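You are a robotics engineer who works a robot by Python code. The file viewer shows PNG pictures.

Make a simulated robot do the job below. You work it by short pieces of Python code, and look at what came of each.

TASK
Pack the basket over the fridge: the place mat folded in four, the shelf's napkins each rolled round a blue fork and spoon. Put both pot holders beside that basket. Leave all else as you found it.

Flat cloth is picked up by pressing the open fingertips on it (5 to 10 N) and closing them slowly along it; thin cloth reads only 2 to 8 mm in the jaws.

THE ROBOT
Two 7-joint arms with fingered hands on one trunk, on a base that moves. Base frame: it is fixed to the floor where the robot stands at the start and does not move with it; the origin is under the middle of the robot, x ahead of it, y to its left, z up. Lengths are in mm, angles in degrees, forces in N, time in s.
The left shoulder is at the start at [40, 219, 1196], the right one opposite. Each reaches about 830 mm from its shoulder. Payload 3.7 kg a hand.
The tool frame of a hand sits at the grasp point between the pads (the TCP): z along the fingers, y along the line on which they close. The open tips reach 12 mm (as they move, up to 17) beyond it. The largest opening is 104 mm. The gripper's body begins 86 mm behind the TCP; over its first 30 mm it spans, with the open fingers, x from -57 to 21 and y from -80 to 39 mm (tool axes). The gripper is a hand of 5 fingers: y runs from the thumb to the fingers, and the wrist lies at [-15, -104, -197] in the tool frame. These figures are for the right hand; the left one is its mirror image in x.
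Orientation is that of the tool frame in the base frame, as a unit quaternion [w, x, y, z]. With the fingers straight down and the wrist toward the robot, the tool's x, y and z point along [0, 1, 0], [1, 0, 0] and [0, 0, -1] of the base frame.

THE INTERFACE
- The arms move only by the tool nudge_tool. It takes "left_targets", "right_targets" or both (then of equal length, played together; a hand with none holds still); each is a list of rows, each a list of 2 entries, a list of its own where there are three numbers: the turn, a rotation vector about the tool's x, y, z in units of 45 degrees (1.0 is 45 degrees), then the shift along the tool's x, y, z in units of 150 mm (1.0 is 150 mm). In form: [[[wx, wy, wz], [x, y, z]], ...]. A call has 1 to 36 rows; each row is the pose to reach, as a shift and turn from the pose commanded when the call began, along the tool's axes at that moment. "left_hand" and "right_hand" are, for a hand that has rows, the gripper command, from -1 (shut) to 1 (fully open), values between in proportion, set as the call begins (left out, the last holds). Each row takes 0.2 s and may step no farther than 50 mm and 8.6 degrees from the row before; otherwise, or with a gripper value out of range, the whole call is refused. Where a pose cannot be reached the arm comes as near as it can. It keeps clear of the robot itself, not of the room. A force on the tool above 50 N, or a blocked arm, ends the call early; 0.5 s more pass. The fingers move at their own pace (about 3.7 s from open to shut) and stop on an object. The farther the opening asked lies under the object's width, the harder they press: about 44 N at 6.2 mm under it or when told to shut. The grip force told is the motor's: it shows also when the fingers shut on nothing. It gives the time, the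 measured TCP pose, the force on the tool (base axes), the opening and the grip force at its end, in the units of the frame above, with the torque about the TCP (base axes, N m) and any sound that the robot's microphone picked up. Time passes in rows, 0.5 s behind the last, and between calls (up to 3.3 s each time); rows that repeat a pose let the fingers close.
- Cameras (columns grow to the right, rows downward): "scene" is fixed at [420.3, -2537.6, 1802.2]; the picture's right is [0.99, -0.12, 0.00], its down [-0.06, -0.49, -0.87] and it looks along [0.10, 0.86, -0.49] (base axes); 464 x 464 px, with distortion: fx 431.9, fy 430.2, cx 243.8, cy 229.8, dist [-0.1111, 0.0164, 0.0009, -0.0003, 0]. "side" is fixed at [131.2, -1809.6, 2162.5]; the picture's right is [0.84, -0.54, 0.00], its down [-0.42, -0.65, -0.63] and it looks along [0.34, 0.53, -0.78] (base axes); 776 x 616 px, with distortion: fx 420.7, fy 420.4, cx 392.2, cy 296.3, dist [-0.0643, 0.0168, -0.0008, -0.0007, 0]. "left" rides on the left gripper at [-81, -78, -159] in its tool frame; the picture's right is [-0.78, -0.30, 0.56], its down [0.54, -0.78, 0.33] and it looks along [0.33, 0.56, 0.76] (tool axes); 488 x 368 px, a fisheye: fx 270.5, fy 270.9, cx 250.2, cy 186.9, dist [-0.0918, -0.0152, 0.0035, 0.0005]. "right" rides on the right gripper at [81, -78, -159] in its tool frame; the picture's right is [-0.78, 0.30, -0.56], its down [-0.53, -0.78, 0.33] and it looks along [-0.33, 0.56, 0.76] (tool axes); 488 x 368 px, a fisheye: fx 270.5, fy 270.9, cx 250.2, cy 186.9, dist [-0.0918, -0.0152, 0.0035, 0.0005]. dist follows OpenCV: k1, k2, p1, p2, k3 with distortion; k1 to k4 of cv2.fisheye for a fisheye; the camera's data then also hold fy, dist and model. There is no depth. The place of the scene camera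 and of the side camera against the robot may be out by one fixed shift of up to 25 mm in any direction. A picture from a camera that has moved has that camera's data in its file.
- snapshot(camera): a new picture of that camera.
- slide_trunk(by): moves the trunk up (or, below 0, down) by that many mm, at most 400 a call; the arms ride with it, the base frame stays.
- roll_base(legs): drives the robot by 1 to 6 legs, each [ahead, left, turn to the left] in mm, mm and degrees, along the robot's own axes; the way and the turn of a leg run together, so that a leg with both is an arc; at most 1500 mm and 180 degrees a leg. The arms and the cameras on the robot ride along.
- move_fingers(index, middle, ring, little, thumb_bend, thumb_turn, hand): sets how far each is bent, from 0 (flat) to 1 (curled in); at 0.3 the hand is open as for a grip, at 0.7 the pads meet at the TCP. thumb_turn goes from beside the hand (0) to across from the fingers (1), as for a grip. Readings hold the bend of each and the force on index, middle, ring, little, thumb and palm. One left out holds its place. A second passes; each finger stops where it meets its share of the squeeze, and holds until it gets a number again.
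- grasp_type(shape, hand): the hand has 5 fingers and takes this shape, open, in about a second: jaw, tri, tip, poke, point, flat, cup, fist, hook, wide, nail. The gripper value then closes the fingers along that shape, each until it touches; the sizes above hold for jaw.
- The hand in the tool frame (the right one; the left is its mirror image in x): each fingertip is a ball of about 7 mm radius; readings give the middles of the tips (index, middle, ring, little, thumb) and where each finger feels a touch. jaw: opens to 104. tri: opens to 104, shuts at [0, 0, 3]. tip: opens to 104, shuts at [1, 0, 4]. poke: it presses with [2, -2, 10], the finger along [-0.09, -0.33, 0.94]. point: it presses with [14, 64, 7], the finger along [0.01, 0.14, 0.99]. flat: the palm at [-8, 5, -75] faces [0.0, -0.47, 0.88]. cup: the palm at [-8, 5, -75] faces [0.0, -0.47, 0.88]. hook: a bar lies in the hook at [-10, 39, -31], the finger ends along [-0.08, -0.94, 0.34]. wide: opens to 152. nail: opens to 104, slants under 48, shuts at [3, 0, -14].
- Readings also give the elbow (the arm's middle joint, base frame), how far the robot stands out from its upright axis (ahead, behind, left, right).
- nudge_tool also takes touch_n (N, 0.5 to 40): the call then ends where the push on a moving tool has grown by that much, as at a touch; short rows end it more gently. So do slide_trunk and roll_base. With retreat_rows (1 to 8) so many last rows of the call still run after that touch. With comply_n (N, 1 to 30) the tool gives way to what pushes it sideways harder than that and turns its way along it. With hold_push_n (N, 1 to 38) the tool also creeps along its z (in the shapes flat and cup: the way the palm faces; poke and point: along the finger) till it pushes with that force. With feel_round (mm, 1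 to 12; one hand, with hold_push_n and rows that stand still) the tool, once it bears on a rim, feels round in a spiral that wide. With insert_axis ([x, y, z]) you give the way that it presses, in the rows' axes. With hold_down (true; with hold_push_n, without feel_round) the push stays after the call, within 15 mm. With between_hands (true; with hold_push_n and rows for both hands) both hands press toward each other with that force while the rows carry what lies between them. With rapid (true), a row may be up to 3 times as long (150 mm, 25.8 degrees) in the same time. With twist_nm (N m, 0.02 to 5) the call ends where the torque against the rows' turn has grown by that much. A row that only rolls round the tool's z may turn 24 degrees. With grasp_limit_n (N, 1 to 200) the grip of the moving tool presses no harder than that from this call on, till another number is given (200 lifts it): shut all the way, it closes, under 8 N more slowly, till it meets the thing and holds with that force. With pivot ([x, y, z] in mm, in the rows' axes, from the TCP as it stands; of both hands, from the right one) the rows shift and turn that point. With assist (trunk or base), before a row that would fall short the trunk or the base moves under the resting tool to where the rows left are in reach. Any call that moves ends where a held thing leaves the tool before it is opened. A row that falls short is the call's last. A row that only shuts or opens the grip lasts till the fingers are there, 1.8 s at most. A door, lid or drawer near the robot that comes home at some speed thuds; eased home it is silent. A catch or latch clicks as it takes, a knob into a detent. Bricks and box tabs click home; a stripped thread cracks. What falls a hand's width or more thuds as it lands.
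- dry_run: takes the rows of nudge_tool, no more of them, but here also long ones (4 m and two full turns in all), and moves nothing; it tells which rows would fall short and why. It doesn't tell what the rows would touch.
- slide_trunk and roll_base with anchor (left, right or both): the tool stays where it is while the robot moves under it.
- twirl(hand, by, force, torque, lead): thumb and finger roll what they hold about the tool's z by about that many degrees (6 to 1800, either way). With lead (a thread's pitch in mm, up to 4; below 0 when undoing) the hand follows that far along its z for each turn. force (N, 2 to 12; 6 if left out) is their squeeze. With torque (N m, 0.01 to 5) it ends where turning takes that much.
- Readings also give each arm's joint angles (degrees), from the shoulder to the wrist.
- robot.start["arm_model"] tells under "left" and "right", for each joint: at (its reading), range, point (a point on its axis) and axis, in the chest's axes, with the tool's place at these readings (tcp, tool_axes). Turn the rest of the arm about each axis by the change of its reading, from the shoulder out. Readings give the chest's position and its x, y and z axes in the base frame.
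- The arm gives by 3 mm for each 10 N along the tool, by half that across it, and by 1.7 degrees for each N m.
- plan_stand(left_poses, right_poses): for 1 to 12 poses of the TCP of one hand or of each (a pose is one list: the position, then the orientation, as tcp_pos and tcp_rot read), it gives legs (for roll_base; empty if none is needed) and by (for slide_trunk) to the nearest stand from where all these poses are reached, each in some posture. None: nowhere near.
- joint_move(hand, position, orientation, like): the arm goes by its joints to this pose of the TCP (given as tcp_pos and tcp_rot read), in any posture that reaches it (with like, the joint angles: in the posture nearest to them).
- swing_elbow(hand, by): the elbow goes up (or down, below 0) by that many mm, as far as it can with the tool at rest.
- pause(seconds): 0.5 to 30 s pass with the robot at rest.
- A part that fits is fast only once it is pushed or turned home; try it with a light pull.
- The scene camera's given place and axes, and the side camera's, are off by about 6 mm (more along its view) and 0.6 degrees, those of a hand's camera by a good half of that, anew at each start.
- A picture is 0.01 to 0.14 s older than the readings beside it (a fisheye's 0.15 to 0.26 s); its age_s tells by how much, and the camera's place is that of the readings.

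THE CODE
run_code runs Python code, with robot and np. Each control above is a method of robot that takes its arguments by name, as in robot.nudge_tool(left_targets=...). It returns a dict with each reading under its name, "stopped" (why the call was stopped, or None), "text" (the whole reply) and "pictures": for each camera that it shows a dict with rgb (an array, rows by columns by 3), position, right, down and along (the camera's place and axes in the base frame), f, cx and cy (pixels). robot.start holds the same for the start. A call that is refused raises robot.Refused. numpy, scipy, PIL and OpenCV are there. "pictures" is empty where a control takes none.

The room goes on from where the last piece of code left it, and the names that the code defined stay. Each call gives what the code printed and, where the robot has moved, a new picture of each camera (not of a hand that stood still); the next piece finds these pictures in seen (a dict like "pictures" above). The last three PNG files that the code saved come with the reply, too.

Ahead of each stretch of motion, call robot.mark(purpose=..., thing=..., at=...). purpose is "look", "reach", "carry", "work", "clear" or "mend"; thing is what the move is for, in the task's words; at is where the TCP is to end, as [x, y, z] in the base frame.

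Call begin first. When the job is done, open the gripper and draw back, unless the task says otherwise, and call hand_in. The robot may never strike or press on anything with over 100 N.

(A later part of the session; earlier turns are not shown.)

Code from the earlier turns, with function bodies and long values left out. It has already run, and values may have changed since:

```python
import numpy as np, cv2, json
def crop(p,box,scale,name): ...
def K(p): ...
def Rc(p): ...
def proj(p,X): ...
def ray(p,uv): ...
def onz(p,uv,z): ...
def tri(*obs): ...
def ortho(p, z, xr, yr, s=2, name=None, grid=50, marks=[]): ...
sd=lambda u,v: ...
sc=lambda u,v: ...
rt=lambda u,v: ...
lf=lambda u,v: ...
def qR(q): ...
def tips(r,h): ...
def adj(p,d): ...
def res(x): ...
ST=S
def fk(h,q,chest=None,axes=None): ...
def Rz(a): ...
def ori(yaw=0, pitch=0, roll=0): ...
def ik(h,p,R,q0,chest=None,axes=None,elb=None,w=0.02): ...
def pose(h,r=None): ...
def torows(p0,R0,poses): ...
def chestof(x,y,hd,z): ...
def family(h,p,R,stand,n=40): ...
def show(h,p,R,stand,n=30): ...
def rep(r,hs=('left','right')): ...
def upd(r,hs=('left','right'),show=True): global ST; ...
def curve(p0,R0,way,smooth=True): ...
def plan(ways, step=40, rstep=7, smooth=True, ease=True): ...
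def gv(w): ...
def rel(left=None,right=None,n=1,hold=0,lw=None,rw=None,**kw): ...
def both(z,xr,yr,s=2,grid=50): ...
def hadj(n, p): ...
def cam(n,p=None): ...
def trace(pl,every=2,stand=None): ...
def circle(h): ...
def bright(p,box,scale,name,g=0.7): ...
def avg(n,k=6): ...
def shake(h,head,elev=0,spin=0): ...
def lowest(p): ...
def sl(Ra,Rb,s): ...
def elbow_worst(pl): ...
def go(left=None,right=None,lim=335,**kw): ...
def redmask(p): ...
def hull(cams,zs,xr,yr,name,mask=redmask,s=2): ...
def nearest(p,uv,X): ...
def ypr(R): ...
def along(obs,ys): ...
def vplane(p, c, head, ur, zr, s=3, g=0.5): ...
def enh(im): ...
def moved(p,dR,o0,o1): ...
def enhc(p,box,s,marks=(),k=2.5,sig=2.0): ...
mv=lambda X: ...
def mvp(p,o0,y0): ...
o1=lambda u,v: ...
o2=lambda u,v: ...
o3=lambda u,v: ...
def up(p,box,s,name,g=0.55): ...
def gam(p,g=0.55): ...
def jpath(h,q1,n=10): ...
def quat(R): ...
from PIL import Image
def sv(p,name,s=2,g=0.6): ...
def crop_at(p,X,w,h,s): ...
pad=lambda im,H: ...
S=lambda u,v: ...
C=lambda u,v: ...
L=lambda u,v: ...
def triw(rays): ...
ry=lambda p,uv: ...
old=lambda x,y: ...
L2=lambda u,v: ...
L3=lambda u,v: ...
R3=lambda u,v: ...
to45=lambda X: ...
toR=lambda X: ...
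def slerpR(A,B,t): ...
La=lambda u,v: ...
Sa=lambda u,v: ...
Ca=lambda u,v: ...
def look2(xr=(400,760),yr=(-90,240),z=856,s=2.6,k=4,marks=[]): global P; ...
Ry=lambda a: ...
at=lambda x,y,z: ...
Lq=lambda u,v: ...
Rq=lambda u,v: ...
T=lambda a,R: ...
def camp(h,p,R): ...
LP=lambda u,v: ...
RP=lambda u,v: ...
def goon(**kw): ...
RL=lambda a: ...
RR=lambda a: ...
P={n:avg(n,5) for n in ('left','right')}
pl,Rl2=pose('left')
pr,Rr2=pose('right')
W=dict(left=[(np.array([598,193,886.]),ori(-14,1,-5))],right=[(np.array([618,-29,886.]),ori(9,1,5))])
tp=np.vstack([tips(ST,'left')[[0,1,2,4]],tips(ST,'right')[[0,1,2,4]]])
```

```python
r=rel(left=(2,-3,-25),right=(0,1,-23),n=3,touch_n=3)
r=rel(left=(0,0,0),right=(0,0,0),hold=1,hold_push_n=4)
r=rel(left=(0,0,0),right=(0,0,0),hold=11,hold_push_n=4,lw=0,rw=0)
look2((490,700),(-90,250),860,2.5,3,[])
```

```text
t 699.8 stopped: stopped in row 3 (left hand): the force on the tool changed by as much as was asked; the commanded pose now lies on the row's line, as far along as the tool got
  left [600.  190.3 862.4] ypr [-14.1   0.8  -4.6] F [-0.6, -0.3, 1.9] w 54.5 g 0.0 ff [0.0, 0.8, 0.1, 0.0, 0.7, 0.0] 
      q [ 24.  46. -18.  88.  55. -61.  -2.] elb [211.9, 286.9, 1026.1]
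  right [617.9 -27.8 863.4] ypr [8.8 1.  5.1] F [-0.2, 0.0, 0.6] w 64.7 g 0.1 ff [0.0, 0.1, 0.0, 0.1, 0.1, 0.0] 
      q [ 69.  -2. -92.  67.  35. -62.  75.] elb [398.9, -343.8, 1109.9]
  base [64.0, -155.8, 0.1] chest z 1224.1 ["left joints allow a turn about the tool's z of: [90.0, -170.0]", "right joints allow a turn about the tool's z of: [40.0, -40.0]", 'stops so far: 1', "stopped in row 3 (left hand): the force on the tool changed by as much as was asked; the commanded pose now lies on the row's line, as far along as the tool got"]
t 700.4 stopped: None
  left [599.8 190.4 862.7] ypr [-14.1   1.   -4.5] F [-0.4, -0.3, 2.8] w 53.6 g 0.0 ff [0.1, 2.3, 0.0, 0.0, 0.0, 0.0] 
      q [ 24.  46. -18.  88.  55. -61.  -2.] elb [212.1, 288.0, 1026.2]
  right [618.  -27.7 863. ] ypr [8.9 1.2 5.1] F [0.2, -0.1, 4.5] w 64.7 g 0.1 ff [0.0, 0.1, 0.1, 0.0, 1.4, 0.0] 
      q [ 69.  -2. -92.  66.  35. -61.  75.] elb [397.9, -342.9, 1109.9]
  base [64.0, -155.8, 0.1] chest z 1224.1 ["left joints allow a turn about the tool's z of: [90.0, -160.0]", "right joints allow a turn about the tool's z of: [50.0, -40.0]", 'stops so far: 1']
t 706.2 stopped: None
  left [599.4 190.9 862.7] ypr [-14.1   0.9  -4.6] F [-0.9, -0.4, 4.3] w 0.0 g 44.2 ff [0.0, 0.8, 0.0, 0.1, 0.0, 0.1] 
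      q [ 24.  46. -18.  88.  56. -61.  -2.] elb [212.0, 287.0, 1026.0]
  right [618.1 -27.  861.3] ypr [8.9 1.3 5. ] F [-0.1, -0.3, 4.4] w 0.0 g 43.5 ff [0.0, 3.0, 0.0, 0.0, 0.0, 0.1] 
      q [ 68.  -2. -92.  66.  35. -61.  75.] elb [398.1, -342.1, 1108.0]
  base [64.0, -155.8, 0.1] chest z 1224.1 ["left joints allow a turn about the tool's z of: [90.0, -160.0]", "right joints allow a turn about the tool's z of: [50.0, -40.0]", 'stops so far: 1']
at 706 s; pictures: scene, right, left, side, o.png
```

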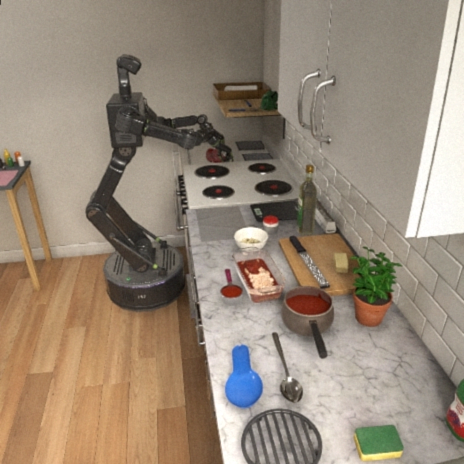

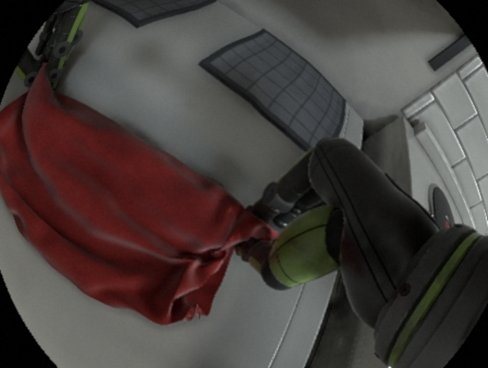

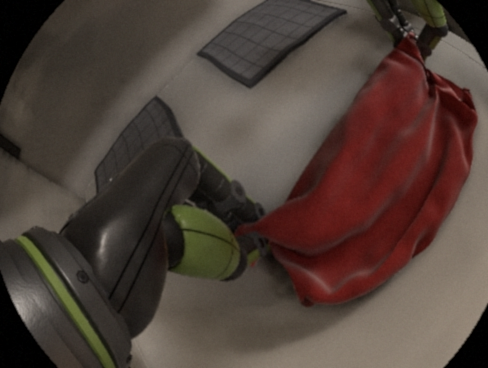

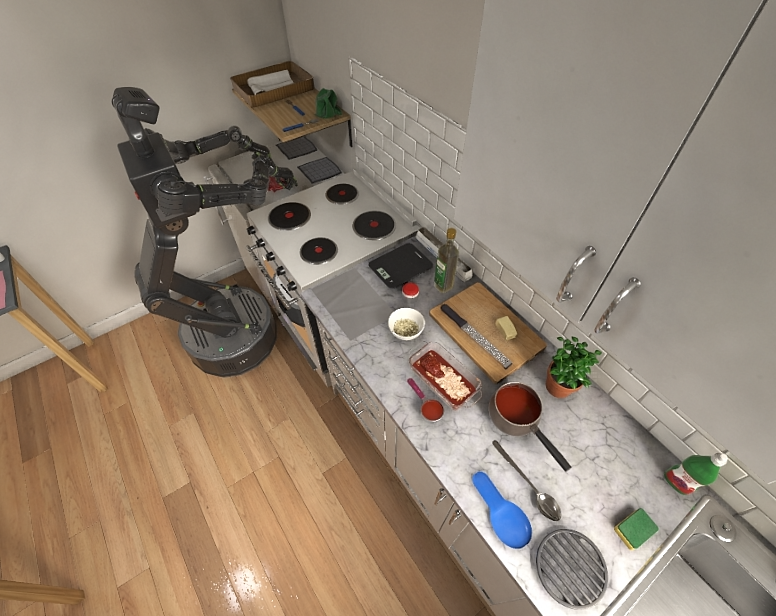

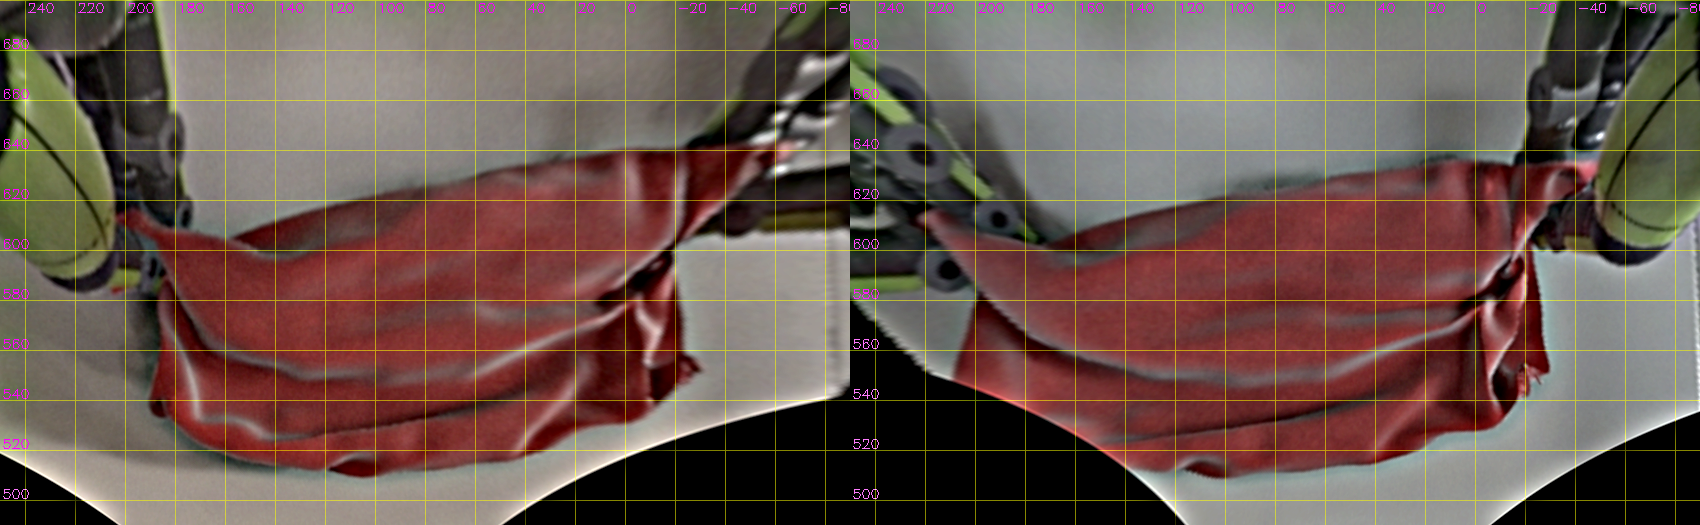

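```python
robot.mark(purpose='work',thing='red napkin',at=[598,186,900])
r=rel(left=(0,-4,38),right=(-4,4,38),n=6)
P={n:avg(n,5) for n in ('left','right')}
Image.fromarray(enhc(P['left'],(180,10,488,350),3)).save('l.png'); Image.fromarray(enhc(P['right'],(0,20,308,360),3)).save('r.png')
Image.fromarray(enhc(avg('scene',8),(185,125,255,175),12)).save('s.png')
```

```text
t 708.2 stopped: None
  left [599.9 186.3 899.2] ypr [-14.1   0.9  -4.6] F [-0.3, -0.3, 0.0] w 0.0 g 44.0 ff [0.1, 0.0, 0.0, 0.1, 0.0, 0.0] 
      q [ 26.  48. -18.  92.  56. -66.   1.] elb [218.0, 294.0, 1036.8]
  right [614.4 -23.7 897.7] ypr [8.9 1.2 5.1] F [0.4, 0.2, -0.3] w 0.0 g 44.1 ff [0.0, 0.1, 0.1, 0.1, 0.0, 0.0] 
      q [ 71.  -1. -89.  71.  37. -66.  74.] elb [403.9, -346.9, 1123.0]
  base [64.0, -155.8, 0.1] chest z 1224.1 ["left joints allow a turn about the tool's z of: [100.0, -170.0]", "right joints allow a turn about the tool's z of: [50.0, -90.0]", 'stops so far: 1']
at 708 s; pictures: scene, right, left, side, l.png, r.png, s.png
```

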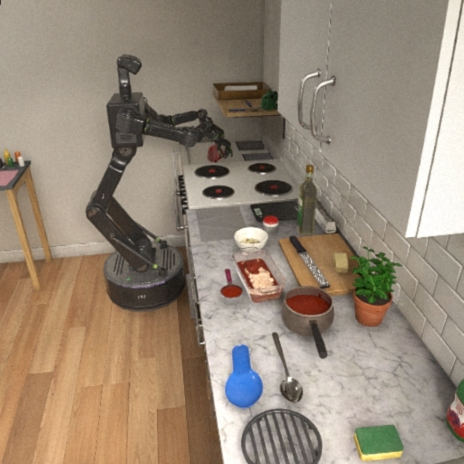

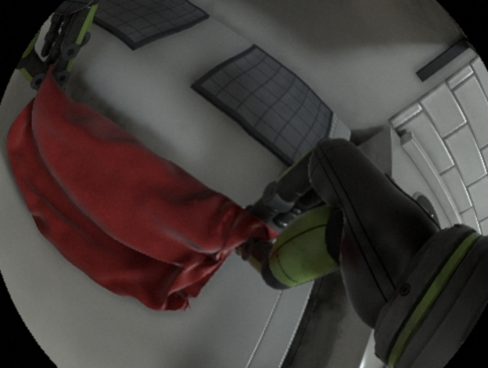

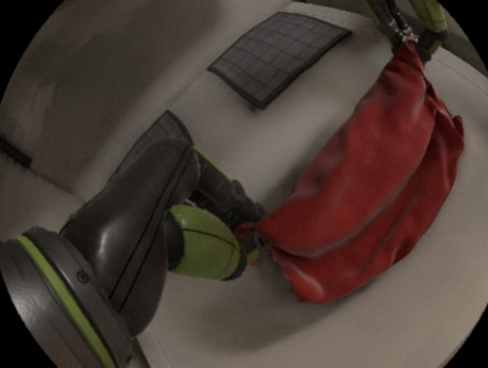

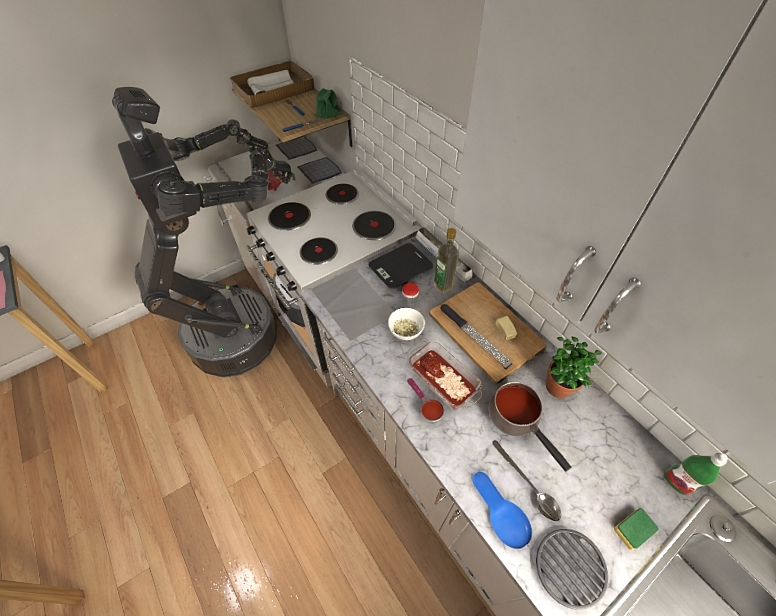

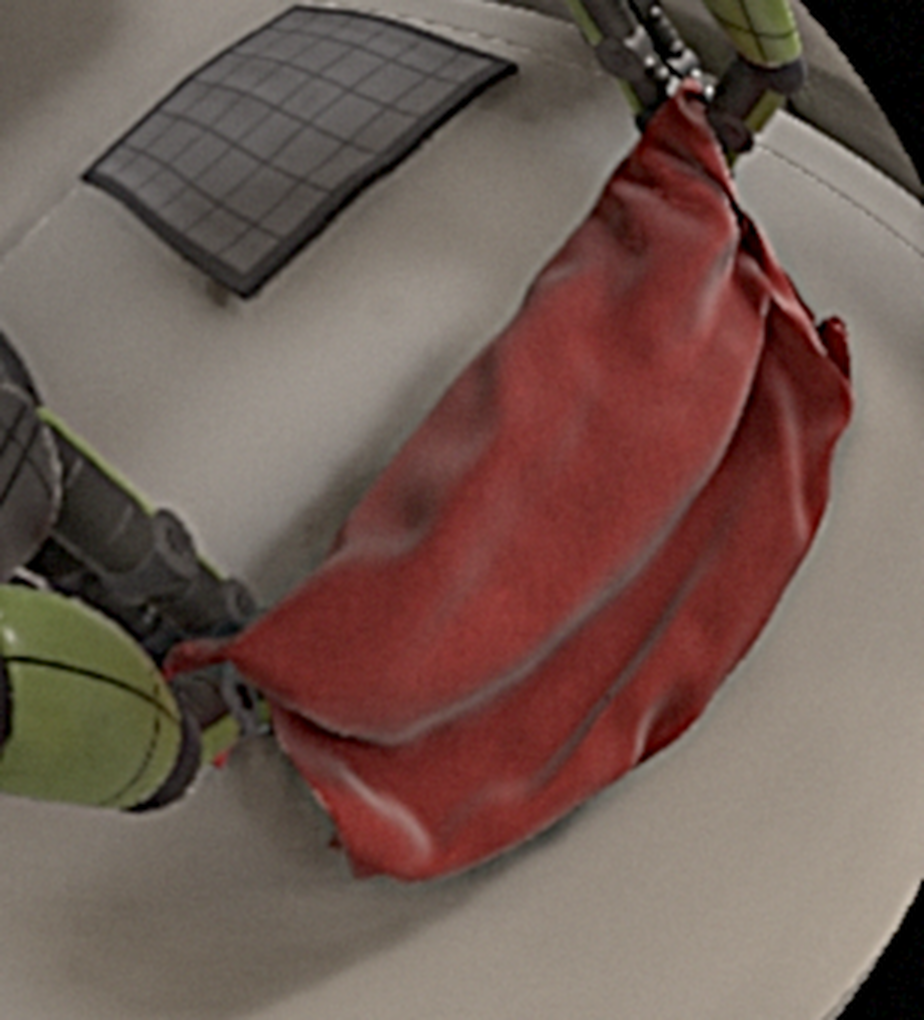

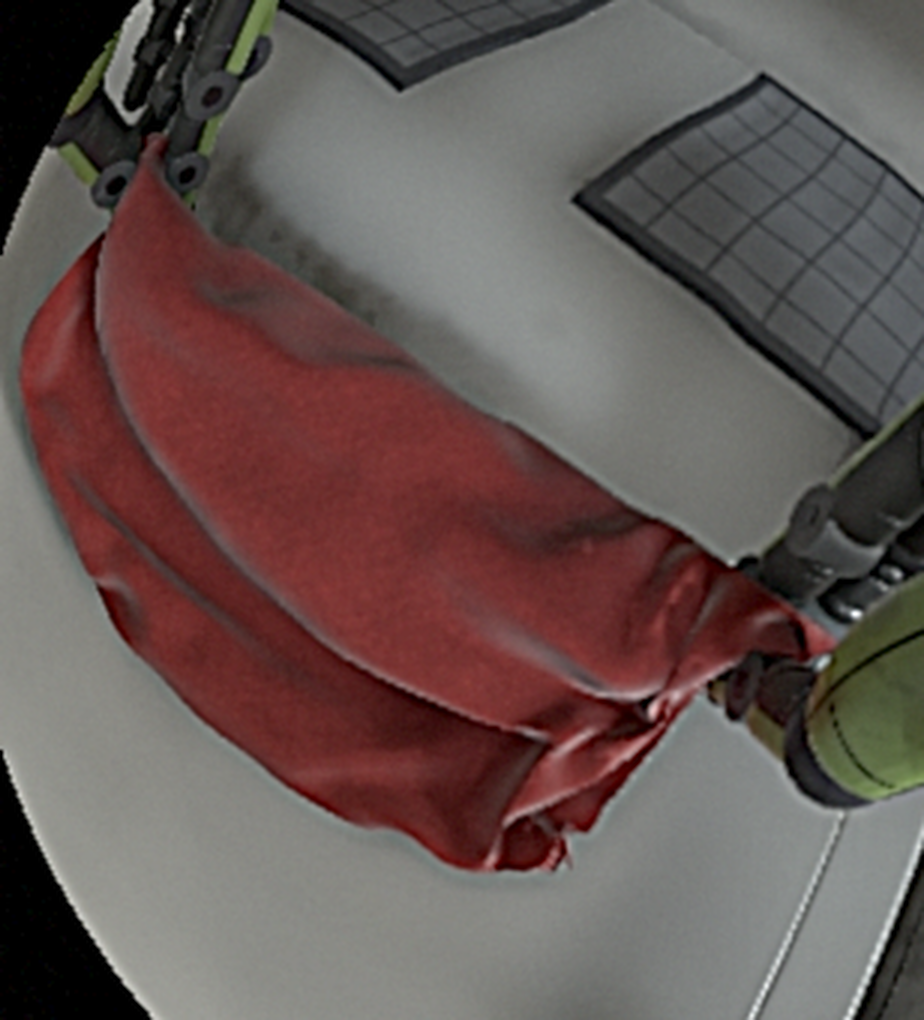

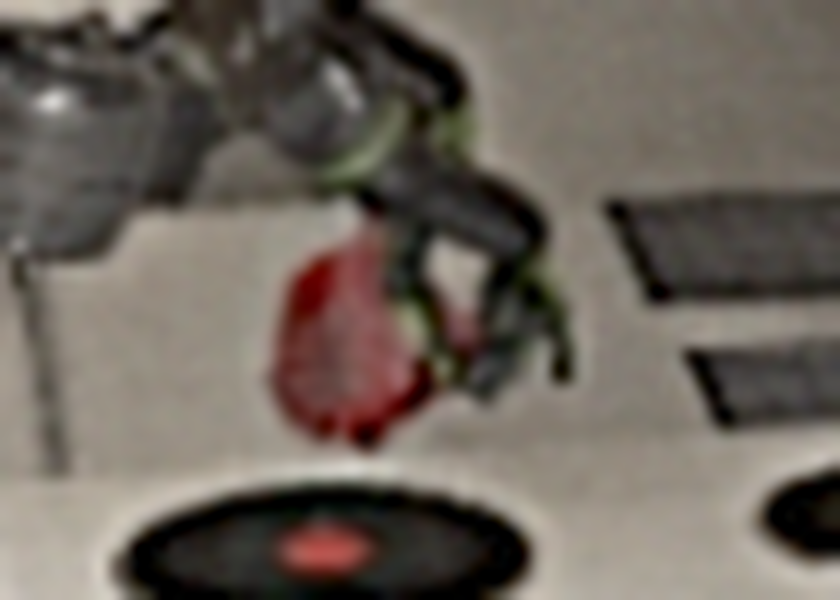

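```python
robot.mark(purpose='work',thing='red napkin',at=[600,186,958])
r=rel(left=(0,0,58),right=(0,0,59),n=7,hold=1)
P={n:avg(n,5) for n in ('left','right')}
Image.fromarray(enhc(P['left'],(180,10,488,350),3)).save('l.png'); Image.fromarray(enhc(P['right'],(0,20,308,360),3)).save('r.png')
Image.fromarray(np.hstack([enhc(avg('scene',8),(185,120,255,175),10),enhc(avg('side',8),(240,150,310,205),10)])).save('s.png')
```

```text
t 709.9 stopped: None
  left [599.8 186.9 956.8] ypr [-13.9   1.1  -4.8] F [-0.3, -0.3, -0.4] w 0.0 g 44.4 ff [0.0, 0.0, 0.0, 0.0, 0.1, 0.0] 
      q [ 32.  50. -17.  96.  59. -73.   4.] elb [230.0, 303.1, 1056.0]
  right [613.8 -23.2 956.5] ypr [9.  1.2 5.1] F [-0.2, 0.0, -0.3] w 0.0 g 44.0 ff [0.1, 0.1, 0.0, 0.0, 0.1, 0.0] 
      q [ 77.  -0. -86.  75.  42. -72.  73.] elb [413.0, -351.9, 1153.1]
  base [64.0, -155.8, 0.1] chest z 1224.1 ["left joints allow a turn about the tool's z of: [110.0, -80.0]", "right joints allow a turn about the tool's z of: [50.0, -100.0]", 'stops so far: 1']
at 711 s; pictures: scene, right, left, side, l.png, r.png, s.png
```

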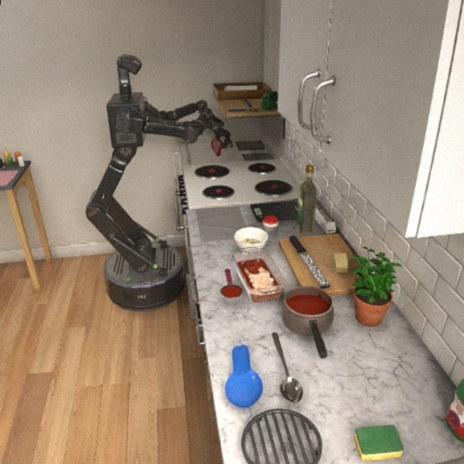

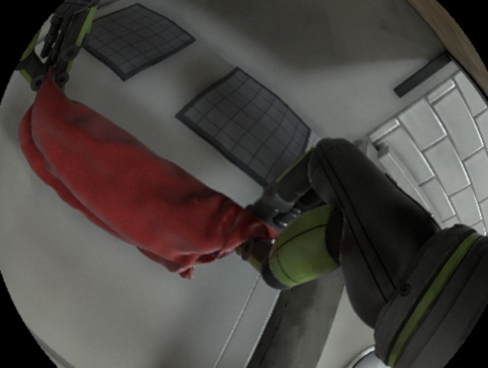

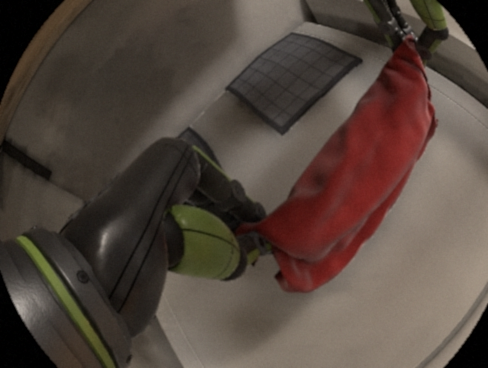

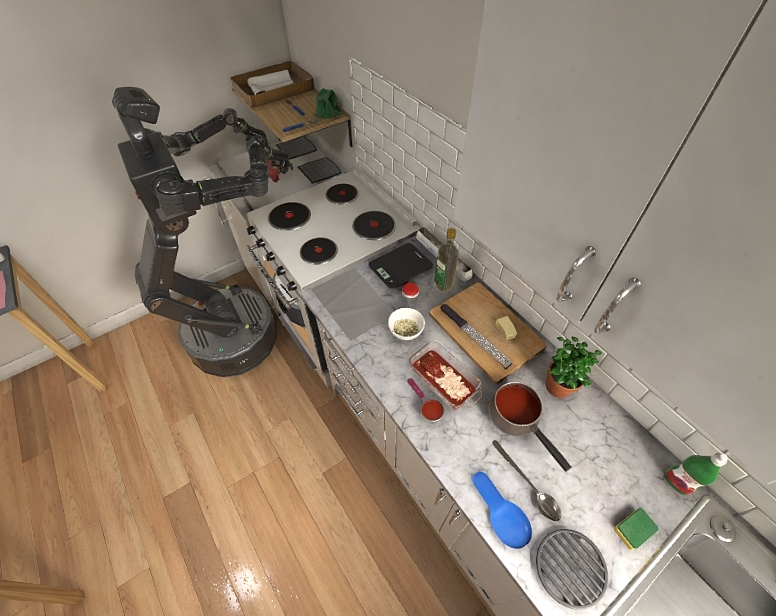

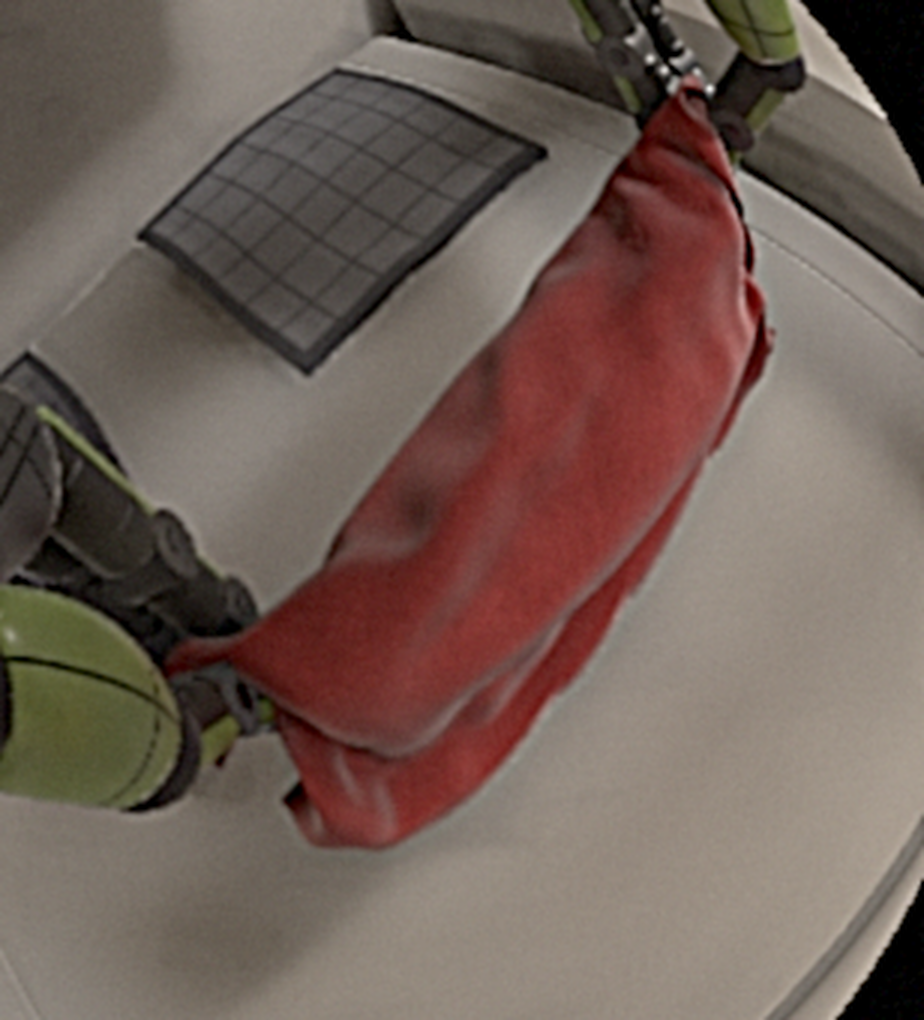

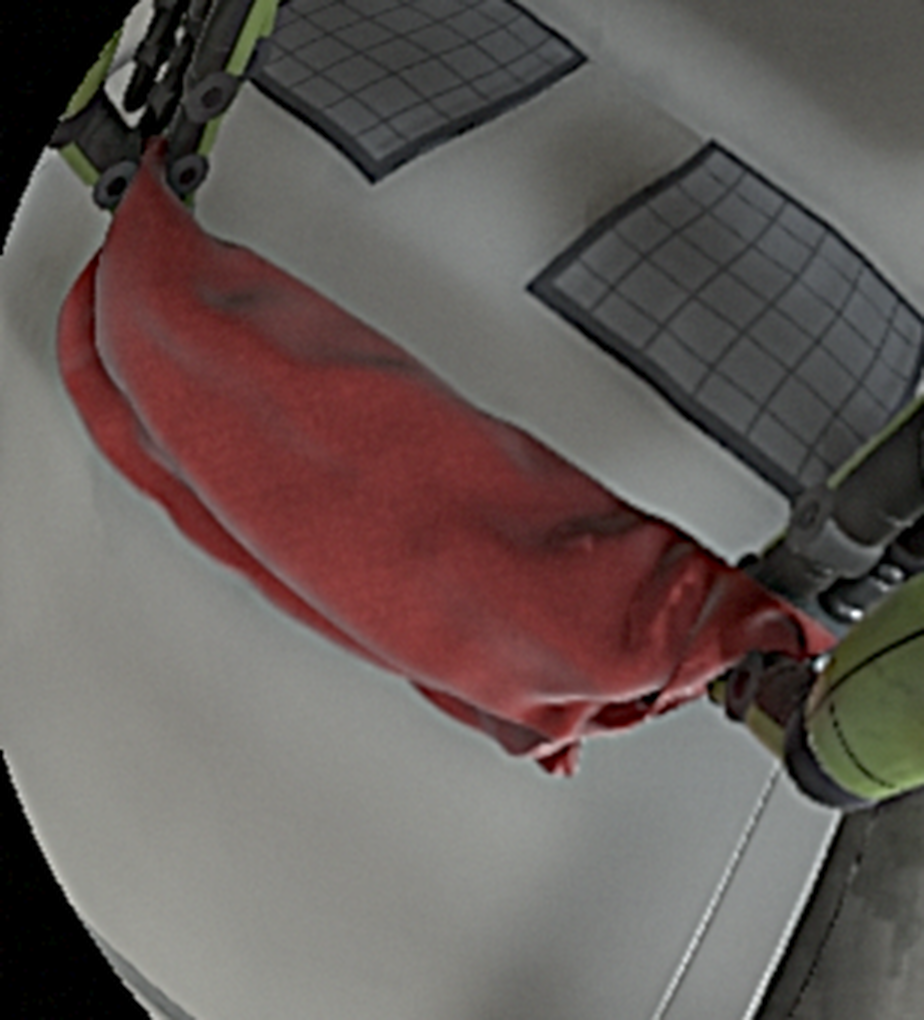

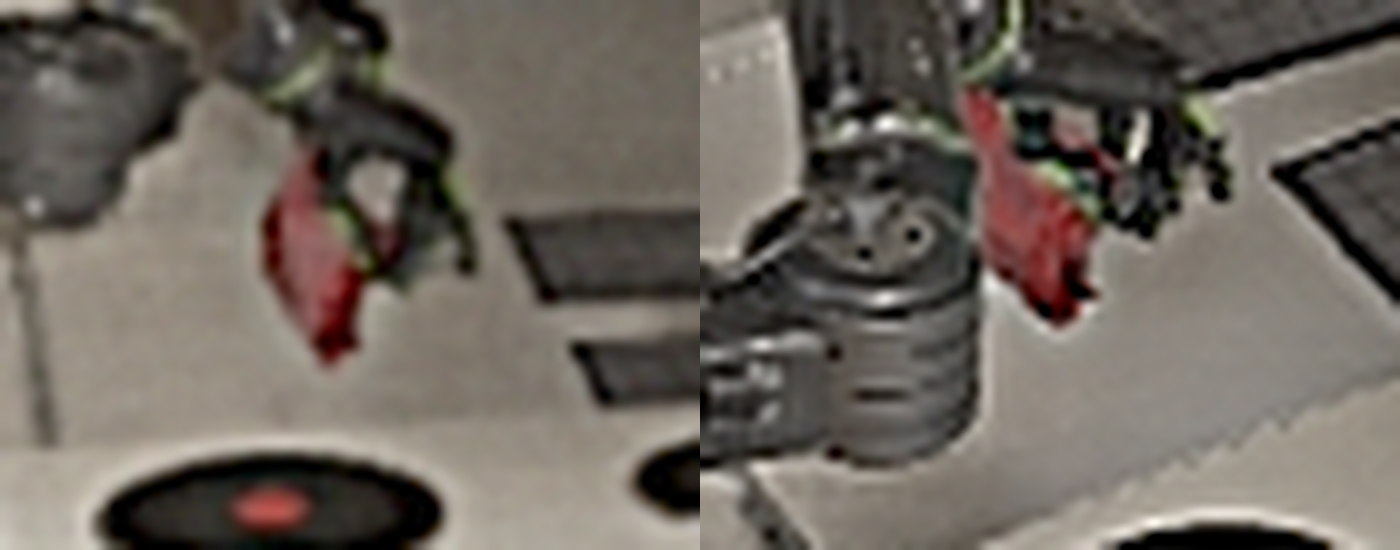

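```python
LP=lambda u,v:(180+u/3-.5,10+v/3-.5); RP=lambda u,v:(0+u/3-.5,20+v/3-.5)
for k,(a,b) in {'rcorner':((772,335),(570,772)),'rc2':((712,455),(410,683)),'mid':((555,695),(170,520)),'lcorner':((385,848),(62,330)),'bulge':((400,752),(98,330))}.items():
    print(k,triw([ry(P['left'],LP(*a)),ry(P['right'],RP(*b))]))
pl,Rl=pose('left'); pr,Rr=pose('right')
W=dict(left=[(np.array([612,186,950.]),T(22,Rl)),(np.array([612,186,935.]),T(45,Rl)),(np.array([575,186,900.]),T(45,Rl)),(np.array([535,187,878.]),T(38,Rl))],
       right=[(np.array([620,-23,950.]),T(22,Rr)),(np.array([620,-23,935.]),T(45,Rr)),(np.array([583,-23,900.]),T(45,Rr)),(np.array([543,-24,878.]),T(38,Rr))])
pl_=go(**W,step=14,dry=True); print(elbow_worst(pl_)); trace(pl_,3)
```

```text
rcorner (array([578.7, -13.9, 899. ]), [1.9, 1.9])
rc2 (array([571.9,  37.3, 893.2]), [1.4, 1.4])
mid (array([556. , 126.6, 895.4]), [1.4, 1.4])
lcorner (array([551.2, 182.9, 937.4]), [4.9, 4.9])
bulge (array([562.2, 164.9, 945.7]), [1.8, 1.8])
15 rows: every row is in reach
308.6391906187494
l [603. 187. 956.] [ 29.  50. -15.  97.  57. -69.   3.] 0.0 E [ 223.  305. 1050.] W [ 494.  243. 1144.]
l [612. 186. 949.] [ 12.  49.  -6. 104.  50. -45.   0.] 0.0 E [ 167.  302. 1020.] W [ 446.  242. 1088.]
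l [612. 186. 936.] [ -2.  45.  -4. 103.  47. -15.  -9.] 0.0 E [119. 289. 997.] W [ 408.  242. 1010.]
l [587. 186. 909.] [ -8.  45.  -4. 103.  47.  -7. -10.] 0.0 E [ 92. 290. 998.] W [381. 242. 977.]
l [553. 186. 887.] [-15.  45.  -1. 107.  47.  -8. -10.] 0.0 E [  65.  290. 1002.] W [353. 243. 968.]
l [535. 187. 878.] [-19.  45.   2. 109.  47. -11.  -9.] 0.0 E [  52.  291. 1005.] W [339. 243. 970.]
r [615. -23. 956.] [ 76.   0. -87.  76.  38. -71.  75.] 0.0 E [ 413. -352. 1150.] W [ 502.  -72. 1143.]
r [620. -23. 949.] [ 73.   1. -95.  85.  11. -73.  90.] 0.0 E [ 407. -359. 1128.] W [ 450.  -72. 1086.]
r [620. -23. 936.] [  68.   -0. -106.   83.  -16.  -78.  103.] 0.0 E [ 395. -350. 1099.] W [ 413.  -72. 1006.]
r [595. -23. 909.] [  64.   -1. -109.   83.  -21.  -82.  106.] 0.0 E [ 386. -346. 1079.] W [386. -72. 973.]
r [561. -23. 887.] [  61.   -1. -110.   87.  -19.  -85.  105.] 0.0 E [ 379. -347. 1066.] W [358. -73. 965.]
r [543. -24. 878.] [  60.   -1. -109.   90.  -18.  -86.  105.] 0.0 E [ 376. -349. 1061.] W [344. -73. 967.]
at 711 s; pictures: scene, side
```

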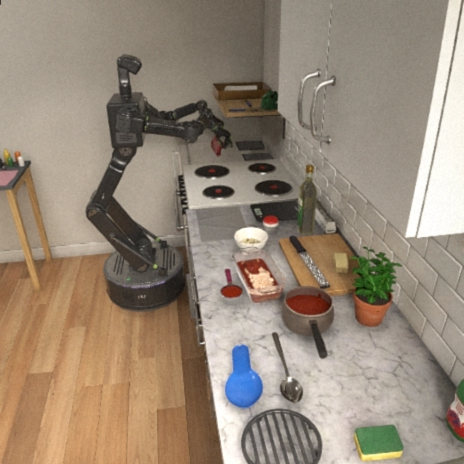

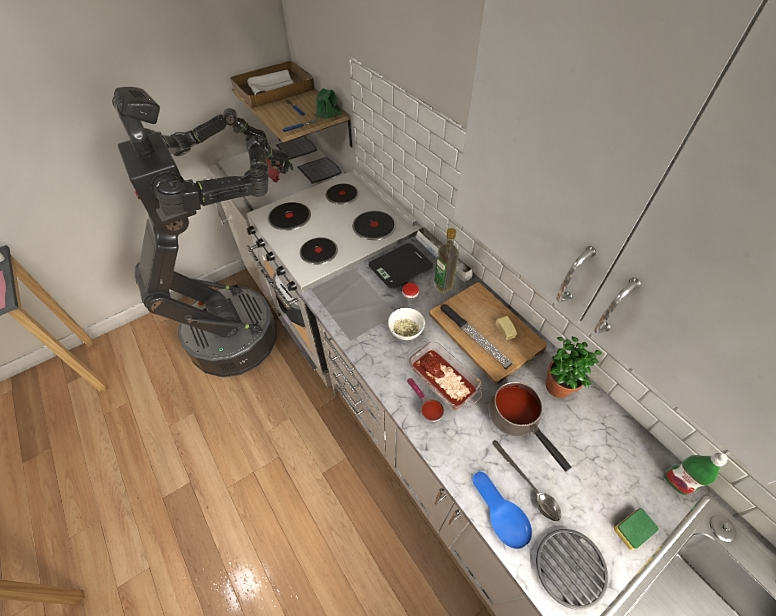

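```python
robot.mark(purpose='work',thing='red napkin',at=[612,186,945])
r=go(left=[(np.array([612,186,945.]),T(44,Rl))],right=[(np.array([620,-23,945.]),T(44,Rr))],step=14,rstep=6,hold=1)
P={n:avg(n,5) for n in ('left','right')}
Image.fromarray(enhc(P['left'],(180,10,488,350),3)).save('l.png'); Image.fromarray(enhc(P['right'],(0,20,308,360),3)).save('r.png')
Image.fromarray(np.hstack([enhc(avg('scene',8),(185,120,255,175),10),enhc(avg('side',8),(240,150,310,205),10)])).save('s.png')
```

```text
t 713.8 stopped: None
  left [612.7 185.3 944.7] ypr [-19.7  43.1   8.9] F [-0.3, -0.1, 0.1] w 0.0 g 44.1 ff [0.0, 0.0, 0.0, 0.0, 0.0, 0.1] 
      q [ -2.  45.  -3. 104.  47. -16.  -8.] elb [117.9, 287.0, 999.1]
  right [620.6 -23.2 945.2] ypr [12.3 44.4 -3.4] F [0.2, 0.4, -0.1] w 0.0 g 44.1 ff [0.0, 0.0, 0.0, 0.1, 0.1, 0.1] 
      q [  69.   -0. -106.   85.  -15.  -80.  103.] elb [398.0, -351.8, 1106.0]
  base [64.0, -155.8, 0.1] chest z 1225.0 ["left joints allow a turn about the tool's z of: [10.0, -50.0]", "right joints allow a turn about the tool's z of: [60.0, -160.0]", 'stops so far: 1']
at 716 s; pictures: scene, right, left, side, l.png, r.png, s.png
```

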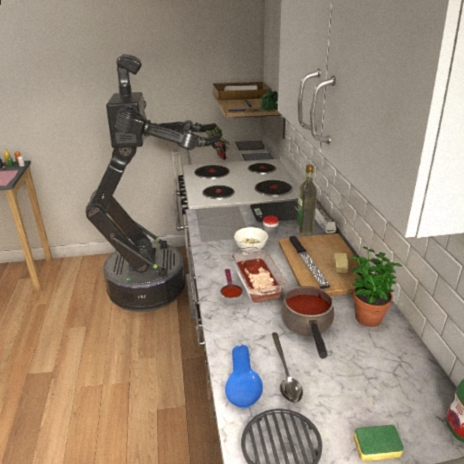

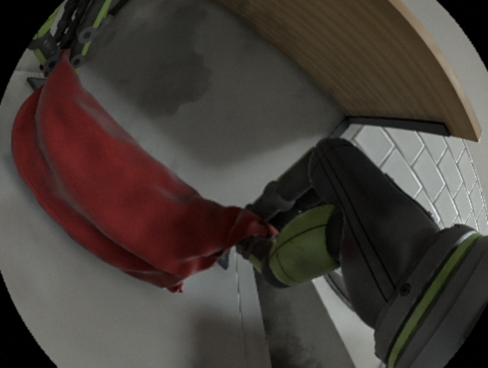

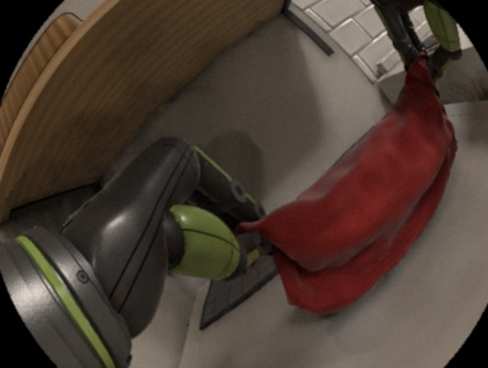

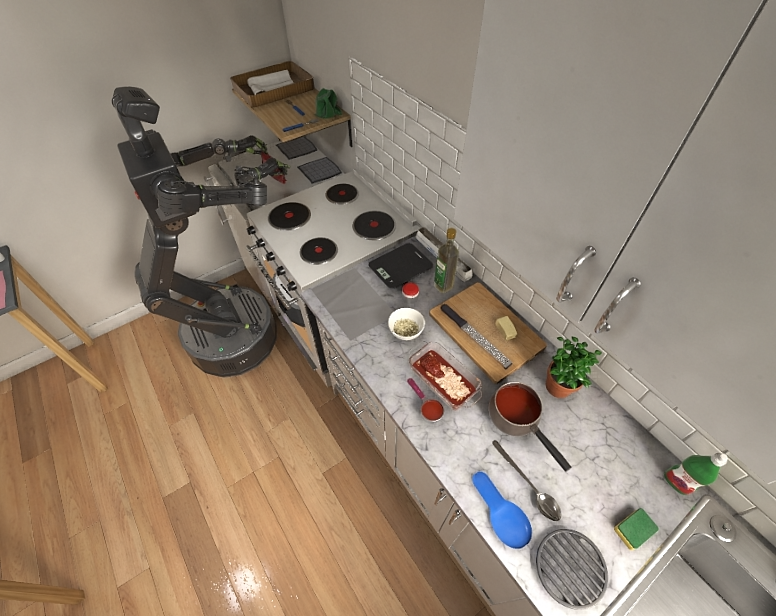

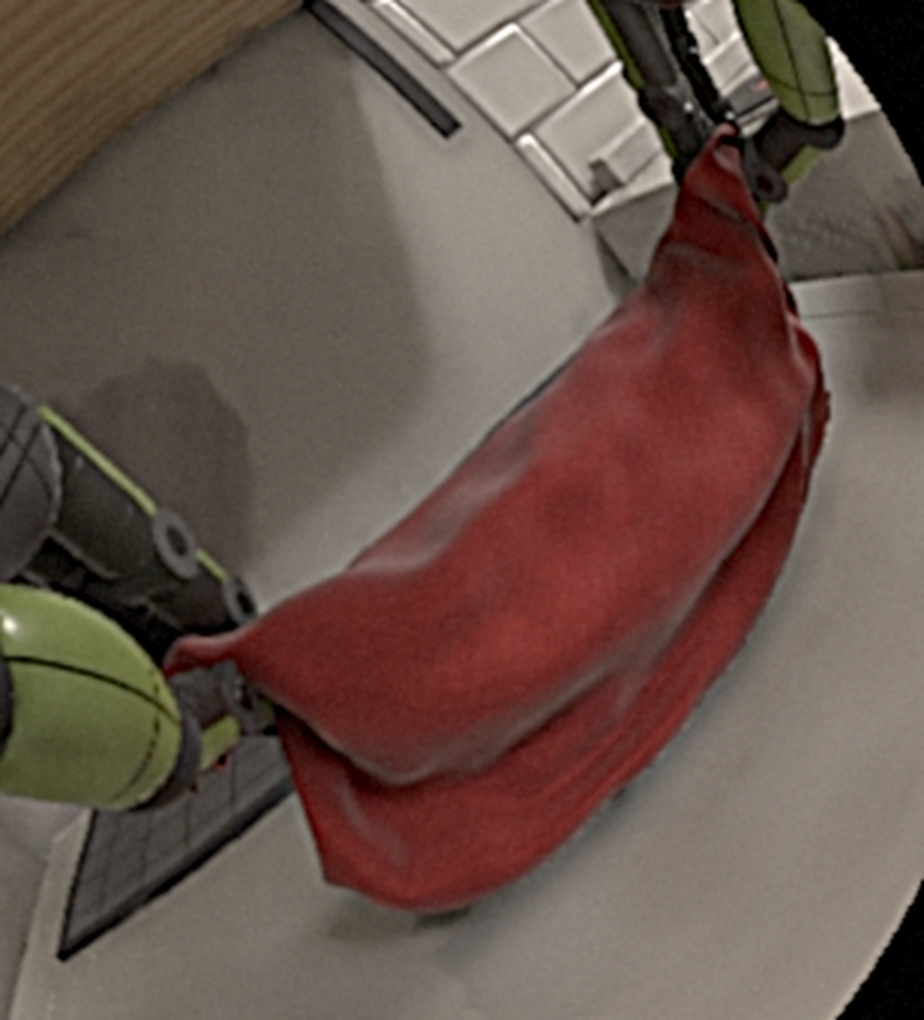

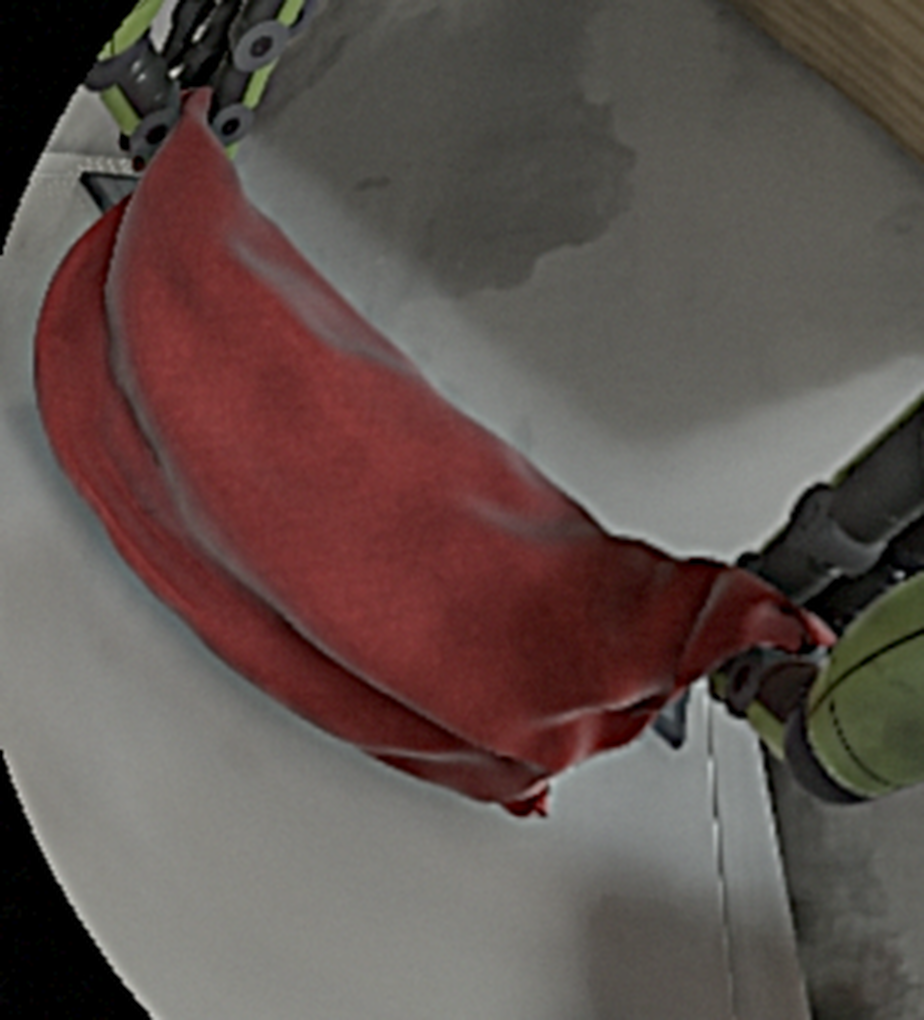

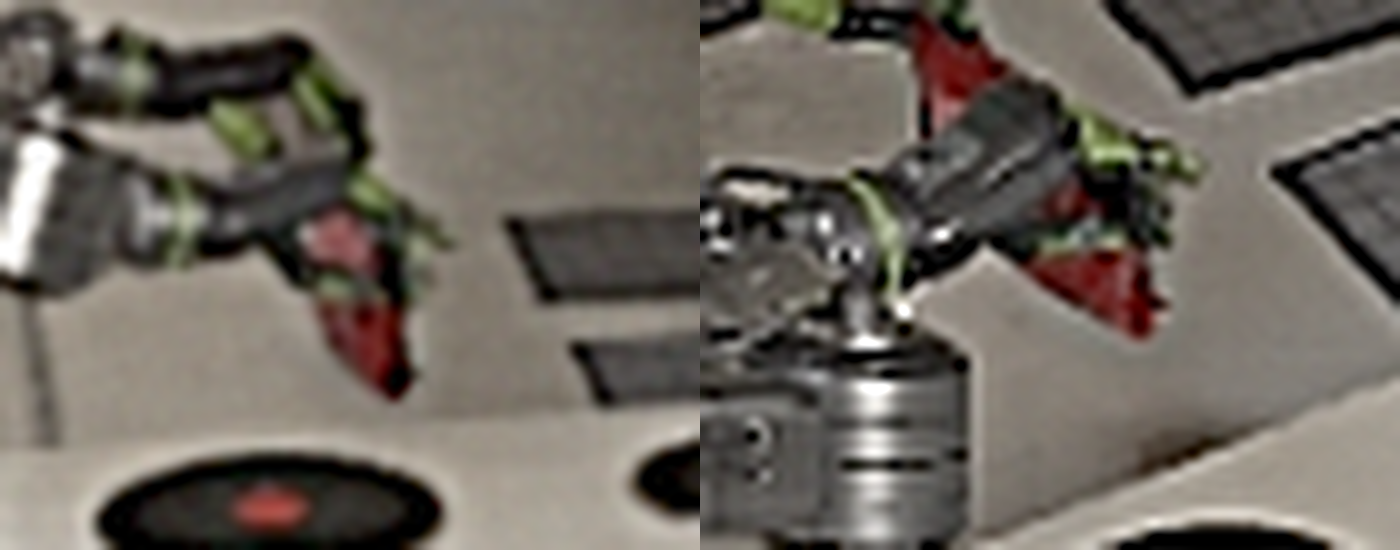

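```python
print(pose('left'),pose('right'))
```

```text
(array([612.7, 185.3, 944.7]), array([[ 0.2,  0.7,  0.7],
       [ 1. , -0.2, -0.1],
       [ 0.1,  0.7, -0.7]])) (array([620.6, -23.2, 945.2]), array([[-0.2,  0.7,  0.7],
       [ 1. ,  0.2,  0.1],
       [-0. ,  0.7, -0.7]]))
at 716 s; pictures: none, as the robot has not moved
```

```python
P={n:avg(n,3) for n in ('left','right','side','scene')}
a=np.hstack([gam(P['left'],0.7)['rgb'],gam(P['right'],0.7)['rgb']])
Image.fromarray(a).resize((1952,736),Image.LANCZOS).save('h.png')
b=crop_at(P['side'],(600,80,920),70,60,8); i1=enhc(P['side'],b,7)
b=crop_at(P['scene'],(600,80,920),60,60,8); i2=enhc(P['scene'],b,7)
Image.fromarray(np.hstack([i1,i2])).save('s.png')
```

```text
at 720 s; pictures: h.png, s.png
```

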